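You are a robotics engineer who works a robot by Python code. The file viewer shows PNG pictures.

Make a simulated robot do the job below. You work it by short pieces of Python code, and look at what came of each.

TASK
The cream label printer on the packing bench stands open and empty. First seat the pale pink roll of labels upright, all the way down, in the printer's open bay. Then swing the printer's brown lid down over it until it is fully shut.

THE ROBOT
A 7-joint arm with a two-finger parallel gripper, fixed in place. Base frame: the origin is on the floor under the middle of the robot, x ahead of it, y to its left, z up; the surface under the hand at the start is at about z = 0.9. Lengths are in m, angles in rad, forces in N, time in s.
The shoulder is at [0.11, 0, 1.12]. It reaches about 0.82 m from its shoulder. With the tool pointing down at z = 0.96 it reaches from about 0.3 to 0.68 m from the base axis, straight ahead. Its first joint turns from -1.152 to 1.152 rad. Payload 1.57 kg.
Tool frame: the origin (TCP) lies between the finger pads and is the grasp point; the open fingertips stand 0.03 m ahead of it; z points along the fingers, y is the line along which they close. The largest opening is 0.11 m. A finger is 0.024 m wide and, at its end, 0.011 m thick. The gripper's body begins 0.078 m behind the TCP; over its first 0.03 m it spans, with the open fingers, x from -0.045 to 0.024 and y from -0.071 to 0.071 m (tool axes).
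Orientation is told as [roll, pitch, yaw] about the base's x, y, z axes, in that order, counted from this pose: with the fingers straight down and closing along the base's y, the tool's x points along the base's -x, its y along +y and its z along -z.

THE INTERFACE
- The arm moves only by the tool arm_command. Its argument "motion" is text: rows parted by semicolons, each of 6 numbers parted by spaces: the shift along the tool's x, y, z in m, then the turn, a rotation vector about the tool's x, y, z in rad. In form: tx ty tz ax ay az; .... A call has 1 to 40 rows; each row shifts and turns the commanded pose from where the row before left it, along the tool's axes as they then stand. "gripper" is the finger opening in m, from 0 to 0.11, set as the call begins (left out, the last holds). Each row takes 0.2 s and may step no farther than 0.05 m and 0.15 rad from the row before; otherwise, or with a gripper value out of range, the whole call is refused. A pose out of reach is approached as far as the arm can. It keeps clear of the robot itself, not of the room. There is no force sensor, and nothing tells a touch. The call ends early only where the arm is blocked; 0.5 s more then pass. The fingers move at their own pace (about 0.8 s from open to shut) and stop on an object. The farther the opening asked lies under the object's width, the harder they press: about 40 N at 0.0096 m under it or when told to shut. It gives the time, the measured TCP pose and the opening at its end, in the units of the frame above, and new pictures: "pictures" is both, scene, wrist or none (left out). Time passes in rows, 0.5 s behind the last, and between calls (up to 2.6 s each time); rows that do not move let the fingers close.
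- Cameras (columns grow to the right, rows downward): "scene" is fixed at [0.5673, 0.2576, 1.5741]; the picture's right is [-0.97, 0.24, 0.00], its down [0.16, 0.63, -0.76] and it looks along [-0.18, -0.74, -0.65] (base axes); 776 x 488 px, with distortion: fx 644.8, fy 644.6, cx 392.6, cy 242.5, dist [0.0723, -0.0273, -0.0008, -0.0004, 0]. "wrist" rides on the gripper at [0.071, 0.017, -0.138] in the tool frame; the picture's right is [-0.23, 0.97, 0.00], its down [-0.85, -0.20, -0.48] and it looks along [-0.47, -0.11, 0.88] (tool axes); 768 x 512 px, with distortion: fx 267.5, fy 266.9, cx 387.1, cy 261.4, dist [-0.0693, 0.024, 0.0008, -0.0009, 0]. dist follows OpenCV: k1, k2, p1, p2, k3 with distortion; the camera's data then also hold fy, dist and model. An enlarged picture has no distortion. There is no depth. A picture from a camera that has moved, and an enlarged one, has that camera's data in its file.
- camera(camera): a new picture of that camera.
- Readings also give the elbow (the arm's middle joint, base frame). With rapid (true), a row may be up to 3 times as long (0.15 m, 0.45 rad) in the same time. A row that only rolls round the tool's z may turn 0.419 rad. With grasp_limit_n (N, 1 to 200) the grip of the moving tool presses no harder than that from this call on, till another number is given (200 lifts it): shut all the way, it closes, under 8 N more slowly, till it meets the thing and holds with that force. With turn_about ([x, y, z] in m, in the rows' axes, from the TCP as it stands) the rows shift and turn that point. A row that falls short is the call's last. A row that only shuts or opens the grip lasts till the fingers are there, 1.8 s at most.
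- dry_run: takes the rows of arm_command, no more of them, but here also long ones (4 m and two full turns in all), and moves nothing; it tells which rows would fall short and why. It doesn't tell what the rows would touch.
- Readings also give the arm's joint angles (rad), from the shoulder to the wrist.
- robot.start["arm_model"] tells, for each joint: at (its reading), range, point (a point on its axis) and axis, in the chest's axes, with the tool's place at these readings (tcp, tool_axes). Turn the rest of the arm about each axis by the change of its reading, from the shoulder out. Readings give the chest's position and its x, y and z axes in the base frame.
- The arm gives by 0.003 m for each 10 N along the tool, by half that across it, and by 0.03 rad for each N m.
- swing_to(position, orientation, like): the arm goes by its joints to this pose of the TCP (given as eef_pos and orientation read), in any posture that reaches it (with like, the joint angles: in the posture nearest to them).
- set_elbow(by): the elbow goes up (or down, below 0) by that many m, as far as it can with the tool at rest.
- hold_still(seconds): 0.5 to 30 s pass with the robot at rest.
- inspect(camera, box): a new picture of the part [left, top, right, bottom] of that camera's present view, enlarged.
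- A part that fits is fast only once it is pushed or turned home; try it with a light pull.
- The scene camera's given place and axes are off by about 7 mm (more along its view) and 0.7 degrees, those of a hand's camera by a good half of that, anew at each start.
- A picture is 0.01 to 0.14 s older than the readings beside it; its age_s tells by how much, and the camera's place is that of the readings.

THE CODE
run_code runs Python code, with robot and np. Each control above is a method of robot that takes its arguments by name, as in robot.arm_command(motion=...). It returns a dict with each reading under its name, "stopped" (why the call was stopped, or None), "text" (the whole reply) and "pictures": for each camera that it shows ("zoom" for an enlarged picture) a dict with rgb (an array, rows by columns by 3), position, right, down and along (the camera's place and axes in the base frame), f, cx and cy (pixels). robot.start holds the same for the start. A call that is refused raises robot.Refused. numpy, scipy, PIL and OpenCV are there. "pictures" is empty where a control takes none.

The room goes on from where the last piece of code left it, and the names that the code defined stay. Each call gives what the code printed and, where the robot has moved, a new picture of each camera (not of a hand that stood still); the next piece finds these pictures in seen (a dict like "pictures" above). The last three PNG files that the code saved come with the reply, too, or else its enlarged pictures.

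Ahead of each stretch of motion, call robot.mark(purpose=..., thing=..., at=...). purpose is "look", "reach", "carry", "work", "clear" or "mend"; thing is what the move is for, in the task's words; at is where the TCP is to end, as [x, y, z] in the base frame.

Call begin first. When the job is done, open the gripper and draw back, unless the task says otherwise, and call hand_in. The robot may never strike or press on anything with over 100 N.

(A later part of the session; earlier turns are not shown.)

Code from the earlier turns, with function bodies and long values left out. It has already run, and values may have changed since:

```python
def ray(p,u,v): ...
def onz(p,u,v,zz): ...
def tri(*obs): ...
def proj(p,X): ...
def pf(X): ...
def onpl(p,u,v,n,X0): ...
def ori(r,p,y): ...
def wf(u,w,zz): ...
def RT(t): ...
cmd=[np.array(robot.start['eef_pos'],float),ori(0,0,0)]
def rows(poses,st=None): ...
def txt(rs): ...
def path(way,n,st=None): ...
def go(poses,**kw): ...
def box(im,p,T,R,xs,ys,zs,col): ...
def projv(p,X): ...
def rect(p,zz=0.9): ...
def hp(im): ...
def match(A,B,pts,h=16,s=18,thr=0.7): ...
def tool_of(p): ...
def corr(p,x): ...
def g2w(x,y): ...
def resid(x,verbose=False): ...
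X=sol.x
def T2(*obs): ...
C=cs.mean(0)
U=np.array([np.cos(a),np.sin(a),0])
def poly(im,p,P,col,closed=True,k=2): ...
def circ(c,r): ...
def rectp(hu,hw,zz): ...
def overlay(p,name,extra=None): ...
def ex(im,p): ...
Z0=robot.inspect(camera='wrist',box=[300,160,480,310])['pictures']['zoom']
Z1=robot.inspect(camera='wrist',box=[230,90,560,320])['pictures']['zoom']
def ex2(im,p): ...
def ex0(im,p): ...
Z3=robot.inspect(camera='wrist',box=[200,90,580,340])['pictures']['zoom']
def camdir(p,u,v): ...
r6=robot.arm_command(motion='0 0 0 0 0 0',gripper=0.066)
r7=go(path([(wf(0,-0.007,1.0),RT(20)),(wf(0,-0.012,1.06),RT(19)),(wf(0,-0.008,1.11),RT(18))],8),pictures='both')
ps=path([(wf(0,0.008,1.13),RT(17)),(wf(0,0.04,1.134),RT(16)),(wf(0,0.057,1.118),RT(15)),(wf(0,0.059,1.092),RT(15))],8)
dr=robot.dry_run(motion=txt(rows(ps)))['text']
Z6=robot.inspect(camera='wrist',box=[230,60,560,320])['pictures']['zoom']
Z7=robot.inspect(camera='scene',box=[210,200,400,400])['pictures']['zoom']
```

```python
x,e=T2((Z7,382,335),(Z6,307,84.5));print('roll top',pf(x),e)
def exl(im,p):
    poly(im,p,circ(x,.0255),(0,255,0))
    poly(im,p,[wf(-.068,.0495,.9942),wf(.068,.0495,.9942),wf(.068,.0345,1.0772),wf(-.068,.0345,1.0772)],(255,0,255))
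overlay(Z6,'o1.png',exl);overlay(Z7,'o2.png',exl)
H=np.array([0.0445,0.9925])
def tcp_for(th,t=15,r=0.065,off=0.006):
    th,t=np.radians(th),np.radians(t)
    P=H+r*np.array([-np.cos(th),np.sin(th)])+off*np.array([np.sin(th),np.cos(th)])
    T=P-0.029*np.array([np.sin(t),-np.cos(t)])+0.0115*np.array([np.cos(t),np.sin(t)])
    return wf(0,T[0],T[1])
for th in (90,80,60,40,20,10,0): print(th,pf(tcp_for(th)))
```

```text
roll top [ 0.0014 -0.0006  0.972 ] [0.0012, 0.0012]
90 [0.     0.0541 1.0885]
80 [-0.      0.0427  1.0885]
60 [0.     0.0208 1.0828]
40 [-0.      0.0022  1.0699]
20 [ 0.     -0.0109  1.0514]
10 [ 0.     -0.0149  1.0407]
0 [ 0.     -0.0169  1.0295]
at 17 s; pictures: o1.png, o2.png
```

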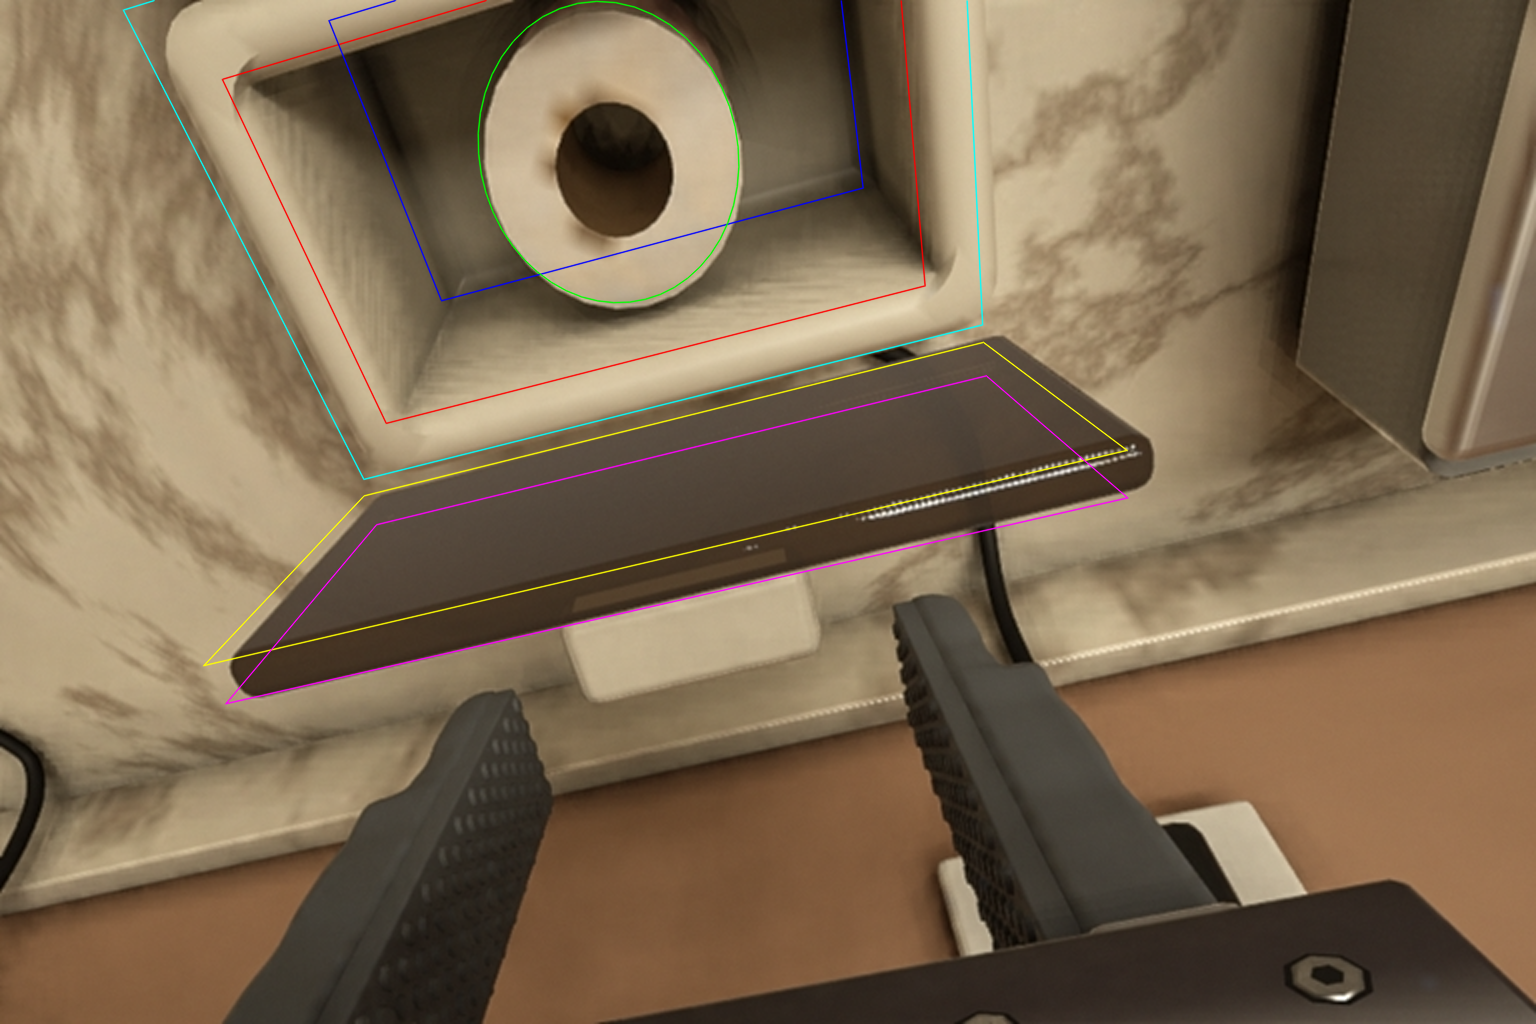

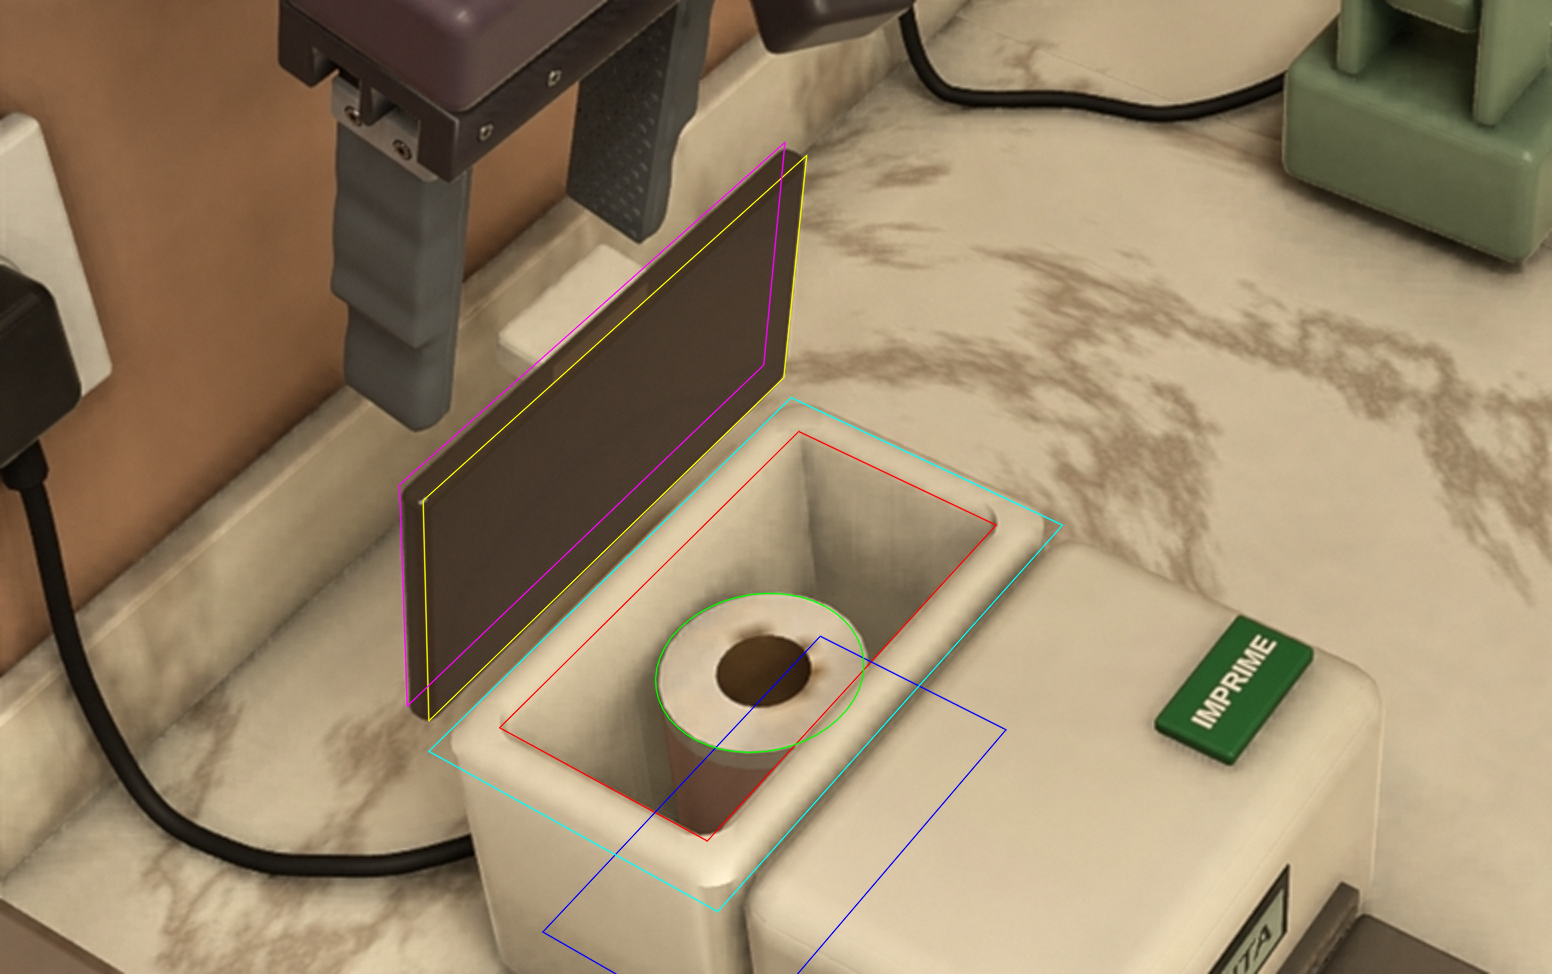

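```python
n=15;t=np.arange(1,n+1)/n;e=0.35*t+0.65*(0.5-0.5*np.cos(np.pi*t))
ps=[(tcp_for(94-93*k)+np.array([0,0,0.002*(1-k)]),RT(15)) for k in e]
robot.mark(purpose='work',thing="printer's brown lid",at=ps[-1][0].tolist())
r9=go(ps)
Z8=robot.inspect(camera='wrist',box=[210,120,560,340])['pictures']['zoom']
Z9=robot.inspect(camera='scene',box=[220,270,380,410])['pictures']['zoom']
```

```text
stopped None t 20.3 pos [0.5339, -0.2516, 1.0326] pf [ 0.0018 -0.0163  1.0326] err [0.0017 0.0009 0.002 ] rot err [-0.0044 -0.003  -0.0031] grip 0.0661 q [0.168, 0.667, -0.375, 1.534, 0.204, 0.733, 0.223] elbow [0.3338, -0.0484, 1.3707]
at 20 s; pictures: scene, wrist, 042_zoom.png, 043_zoom.png
```

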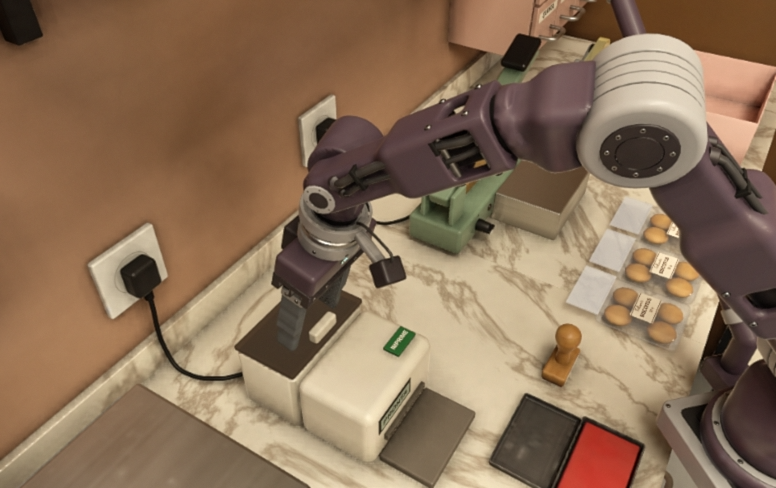

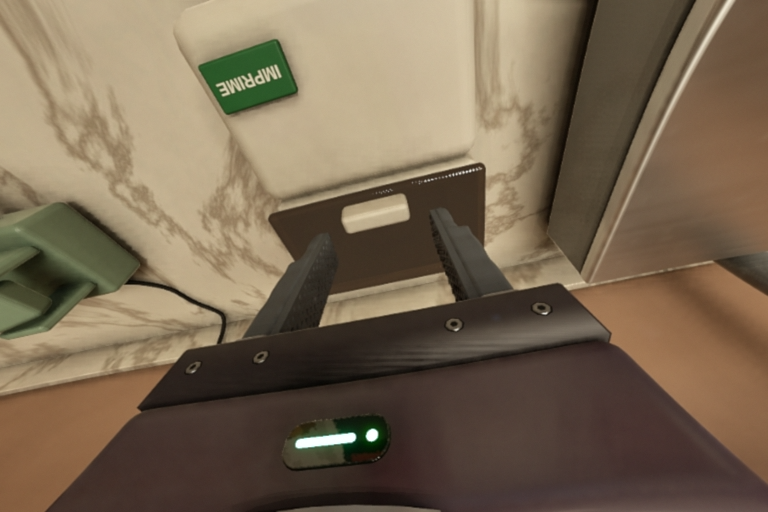

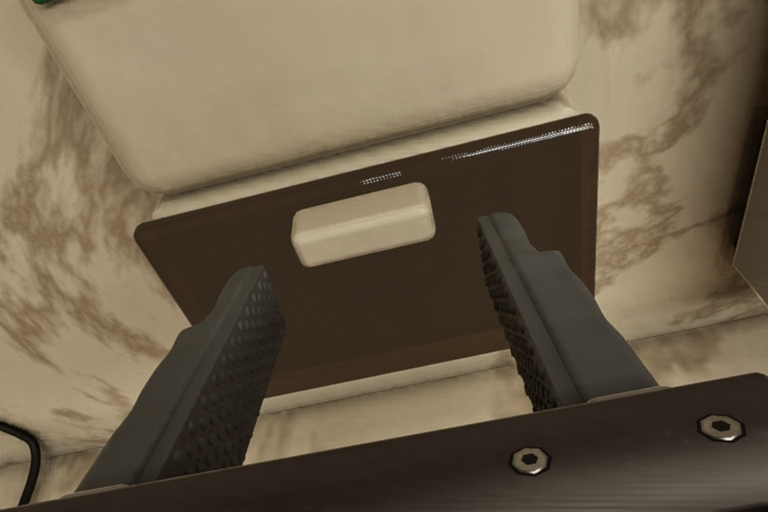

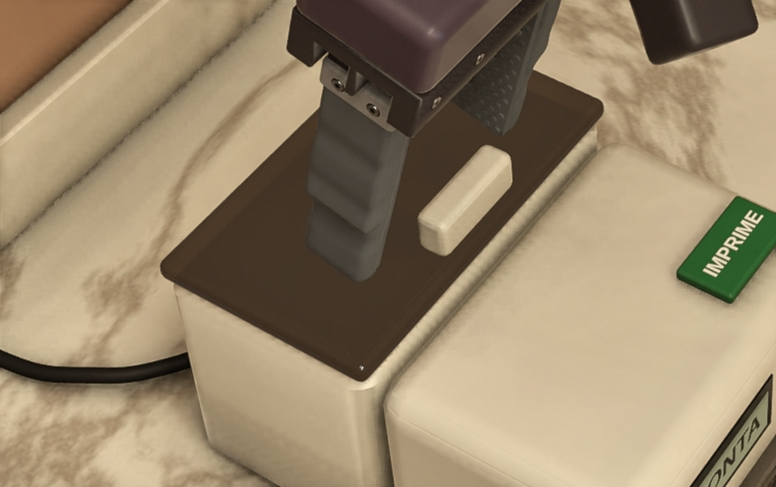

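```python
Z10=robot.inspect(camera='scene',box=[228,325,318,395])['pictures']['zoom']
Z11=robot.inspect(camera='scene',box=[305,280,385,345])['pictures']['zoom']
for k,(p,u,v,s) in {'near back top':(Z9,161,263,1),'near back bot':(Z9,161,276,1),'near front top':(Z9,362,368,1),'near front bot':(Z9,362,381,1),'far front top':(Z9,603,101,-1),'far front bot':(Z9,604,114,-1)}.items():
    print(k,pf(onpl(corr(p,X),u,v,U,C+(s*0.0675+0.0008)*U)))
for k,v in {'near front top':((Z9,362,368),(Z8,594,126)),'far front':((Z9,603,105),(Z8,135,234))}.items():
    x,e=T2(*v);print(k,pf(x),e)
```

```text
near back top [0.0683 0.0397 0.9993]
near back bot [0.0683 0.0412 0.9918]
near front top [ 0.0683 -0.0432  1.0021]
near front bot [ 0.0683 -0.0424  0.995 ]
far front top [-0.0667 -0.0427  1.0019]
far front bot [-0.0667 -0.0429  0.9954]
near front top [ 0.0669 -0.0416  0.9996] [0.0002, 0.0002]
far front [-0.0696 -0.0402  0.9964] [0.0005, 0.0005]
at 20 s; pictures: 045_zoom.png, 046_zoom.png
```

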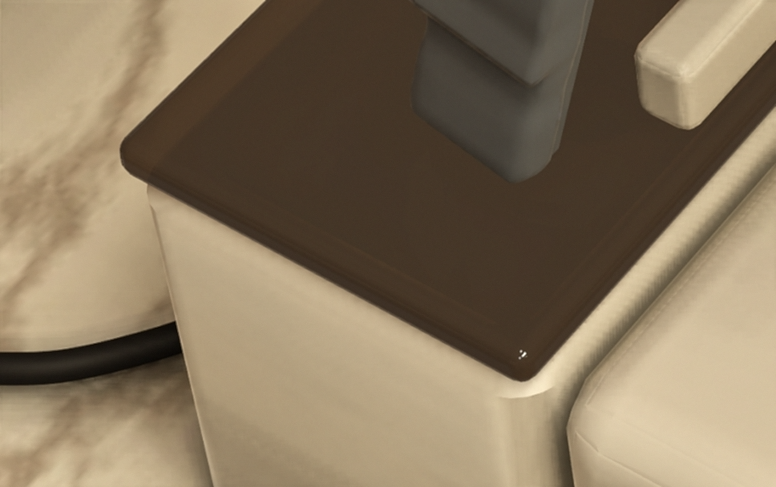

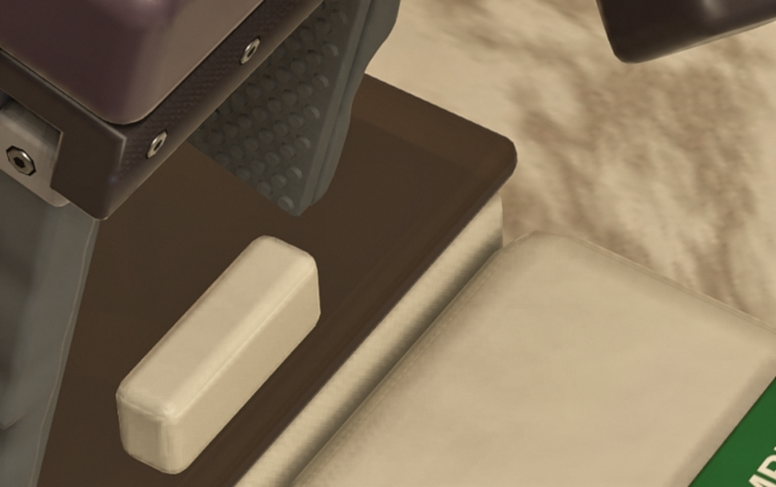

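```python
def ang(p,u1,v1,u2,v2,uu):
    A=pf(onpl(corr(p,X),u1,v1,U,C+uu*U));B=pf(onpl(corr(p,X),u2,v2,U,C+uu*U));return np.degrees(np.arctan2(B[2]-A[2],A[1]-B[1]))
print(ang(Z10,131,176,515,379,0.068),ang(Z11,368,73,508,139,-0.067))
p0=cmd[0].copy()
robot.mark(purpose='work',thing="printer's brown lid",at=(p0-[0,0,0.004]).tolist())
r10=go([(p0-[0,0,d],RT(15)) for d in (0.002,0.004)])
Z12=robot.inspect(camera='scene',box=[228,325,318,395])['pictures']['zoom']
Z13=robot.inspect(camera='scene',box=[305,280,385,345])['pictures']['zoom']
```

```text
1.7304664536364975 -0.51042840793529
stopped None t 21.0 pos [0.5339, -0.2516, 1.0325] pf [ 0.0018 -0.0163  1.0325] err [0.0017 0.0009 0.0059] rot err [-0.0044 -0.003  -0.0031] grip 0.0661 q [0.168, 0.667, -0.375, 1.534, 0.204, 0.733, 0.223] elbow [0.3338, -0.0484, 1.3707]
at 21 s; pictures: scene, wrist, 048_zoom.png, 049_zoom.png
```

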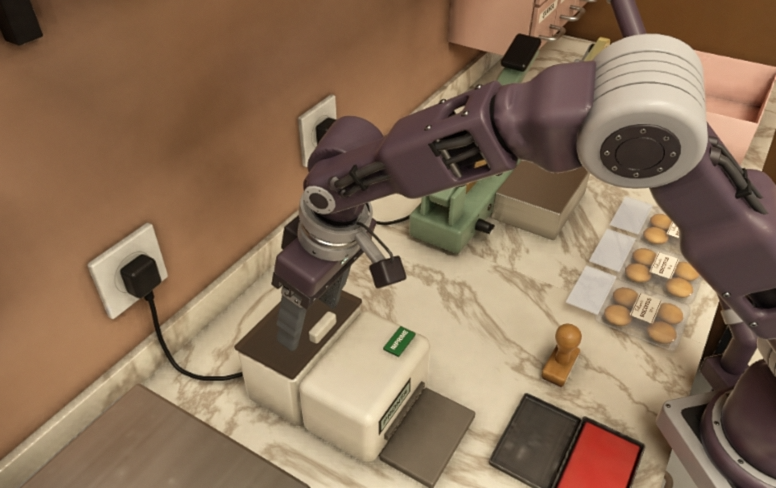

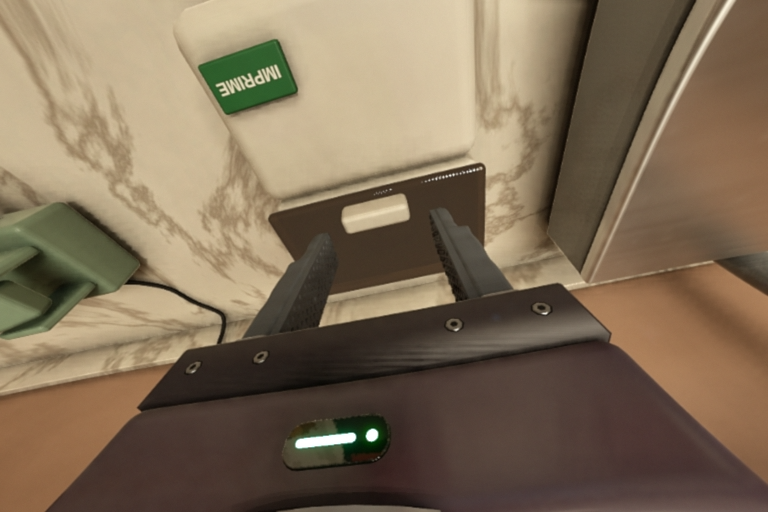

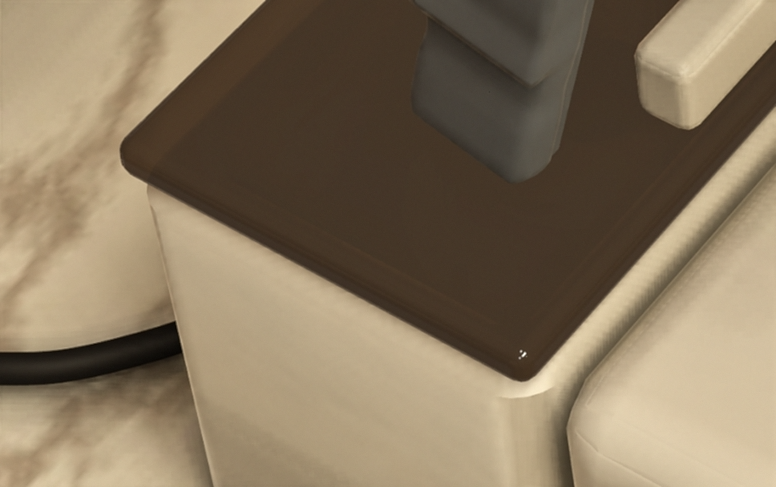

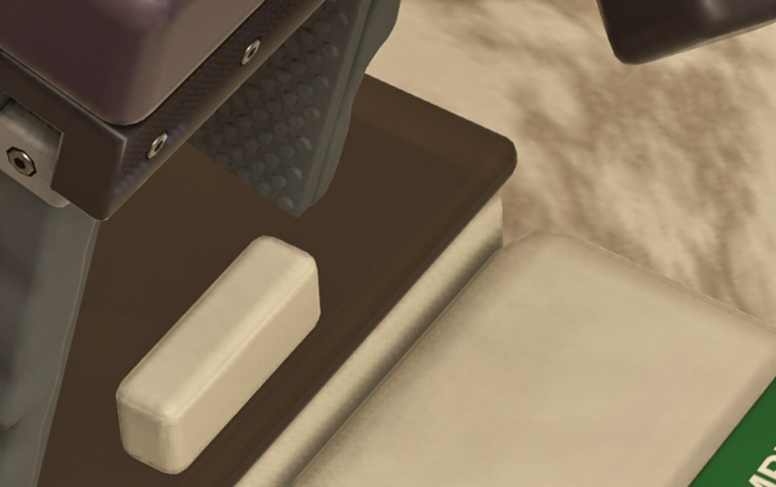

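```python
end=wf(0,-0.075,1.17)
robot.mark(purpose='clear',thing="printer's brown lid",at=end.tolist())
r11=go(path([(wf(0,-0.02,1.07),RT(15)),(end,RT(12))],8),gripper=0.09)
Z14=robot.inspect(camera='scene',box=[228,325,318,395])['pictures']['zoom']
Z15=robot.inspect(camera='scene',box=[210,230,490,488])['pictures']['zoom']
Z16=robot.inspect(camera='wrist',box=[290,140,480,300])['pictures']['zoom']
```

```text
stopped None t 23.1 pos [0.4927, -0.2114, 1.1684] pf [ 0.0006 -0.0738  1.1684] err [ 0.0013 -0.0004 -0.0016] rot err [-0.0017  0.0024 -0.0025] grip 0.0904 q [0.079, 0.398, -0.412, 1.408, 0.089, 1.168, 0.325] elbow [0.262, -0.0218, 1.4185]
at 23 s; pictures: scene, wrist, 052_zoom.png, 053_zoom.png, 054_zoom.png
```

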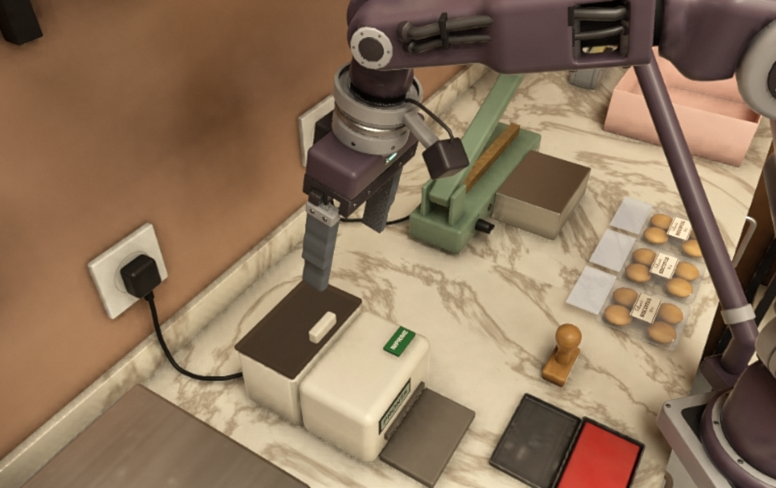

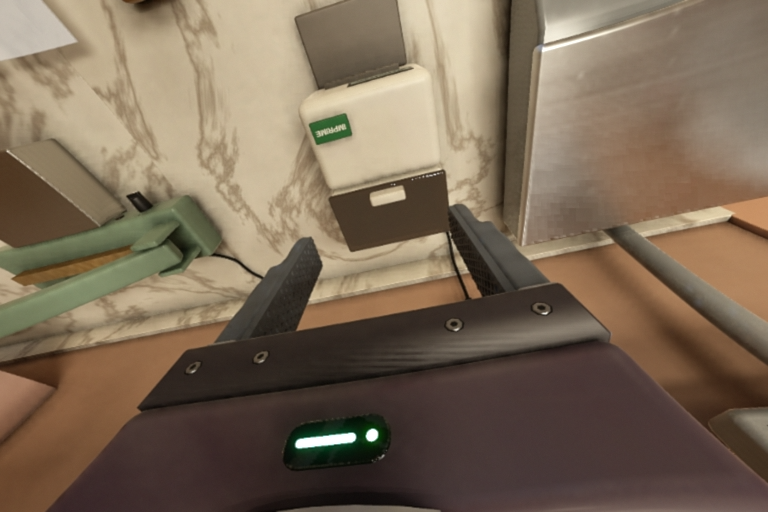

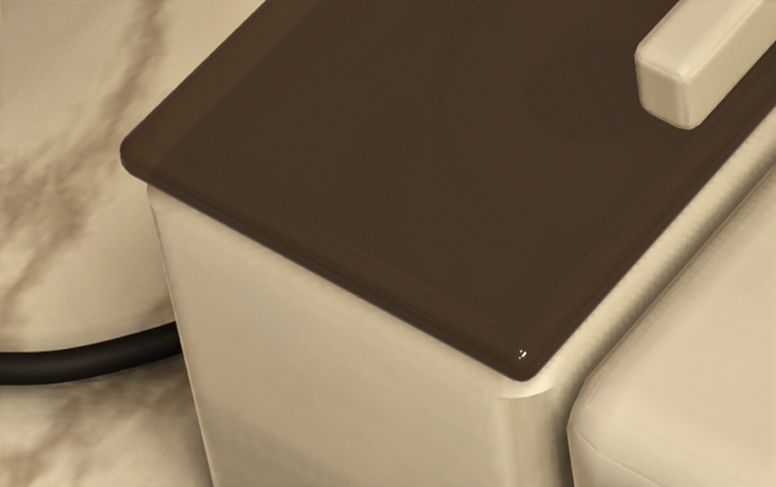

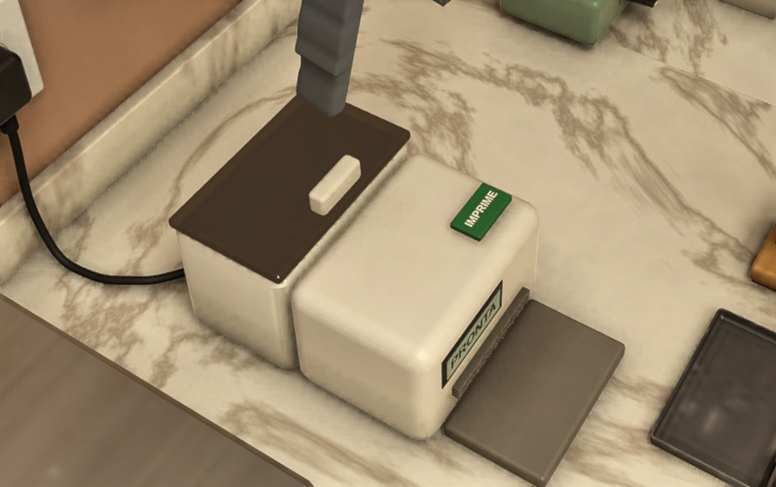

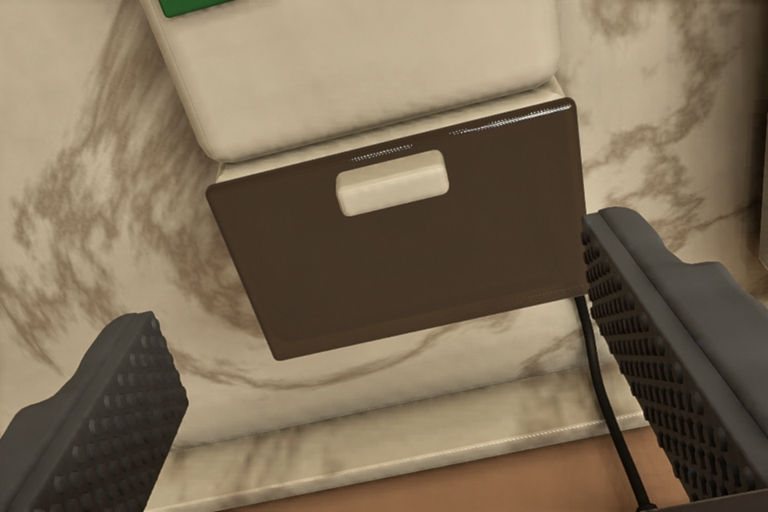

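Request:
hand_in()

```text
Handed in.
```

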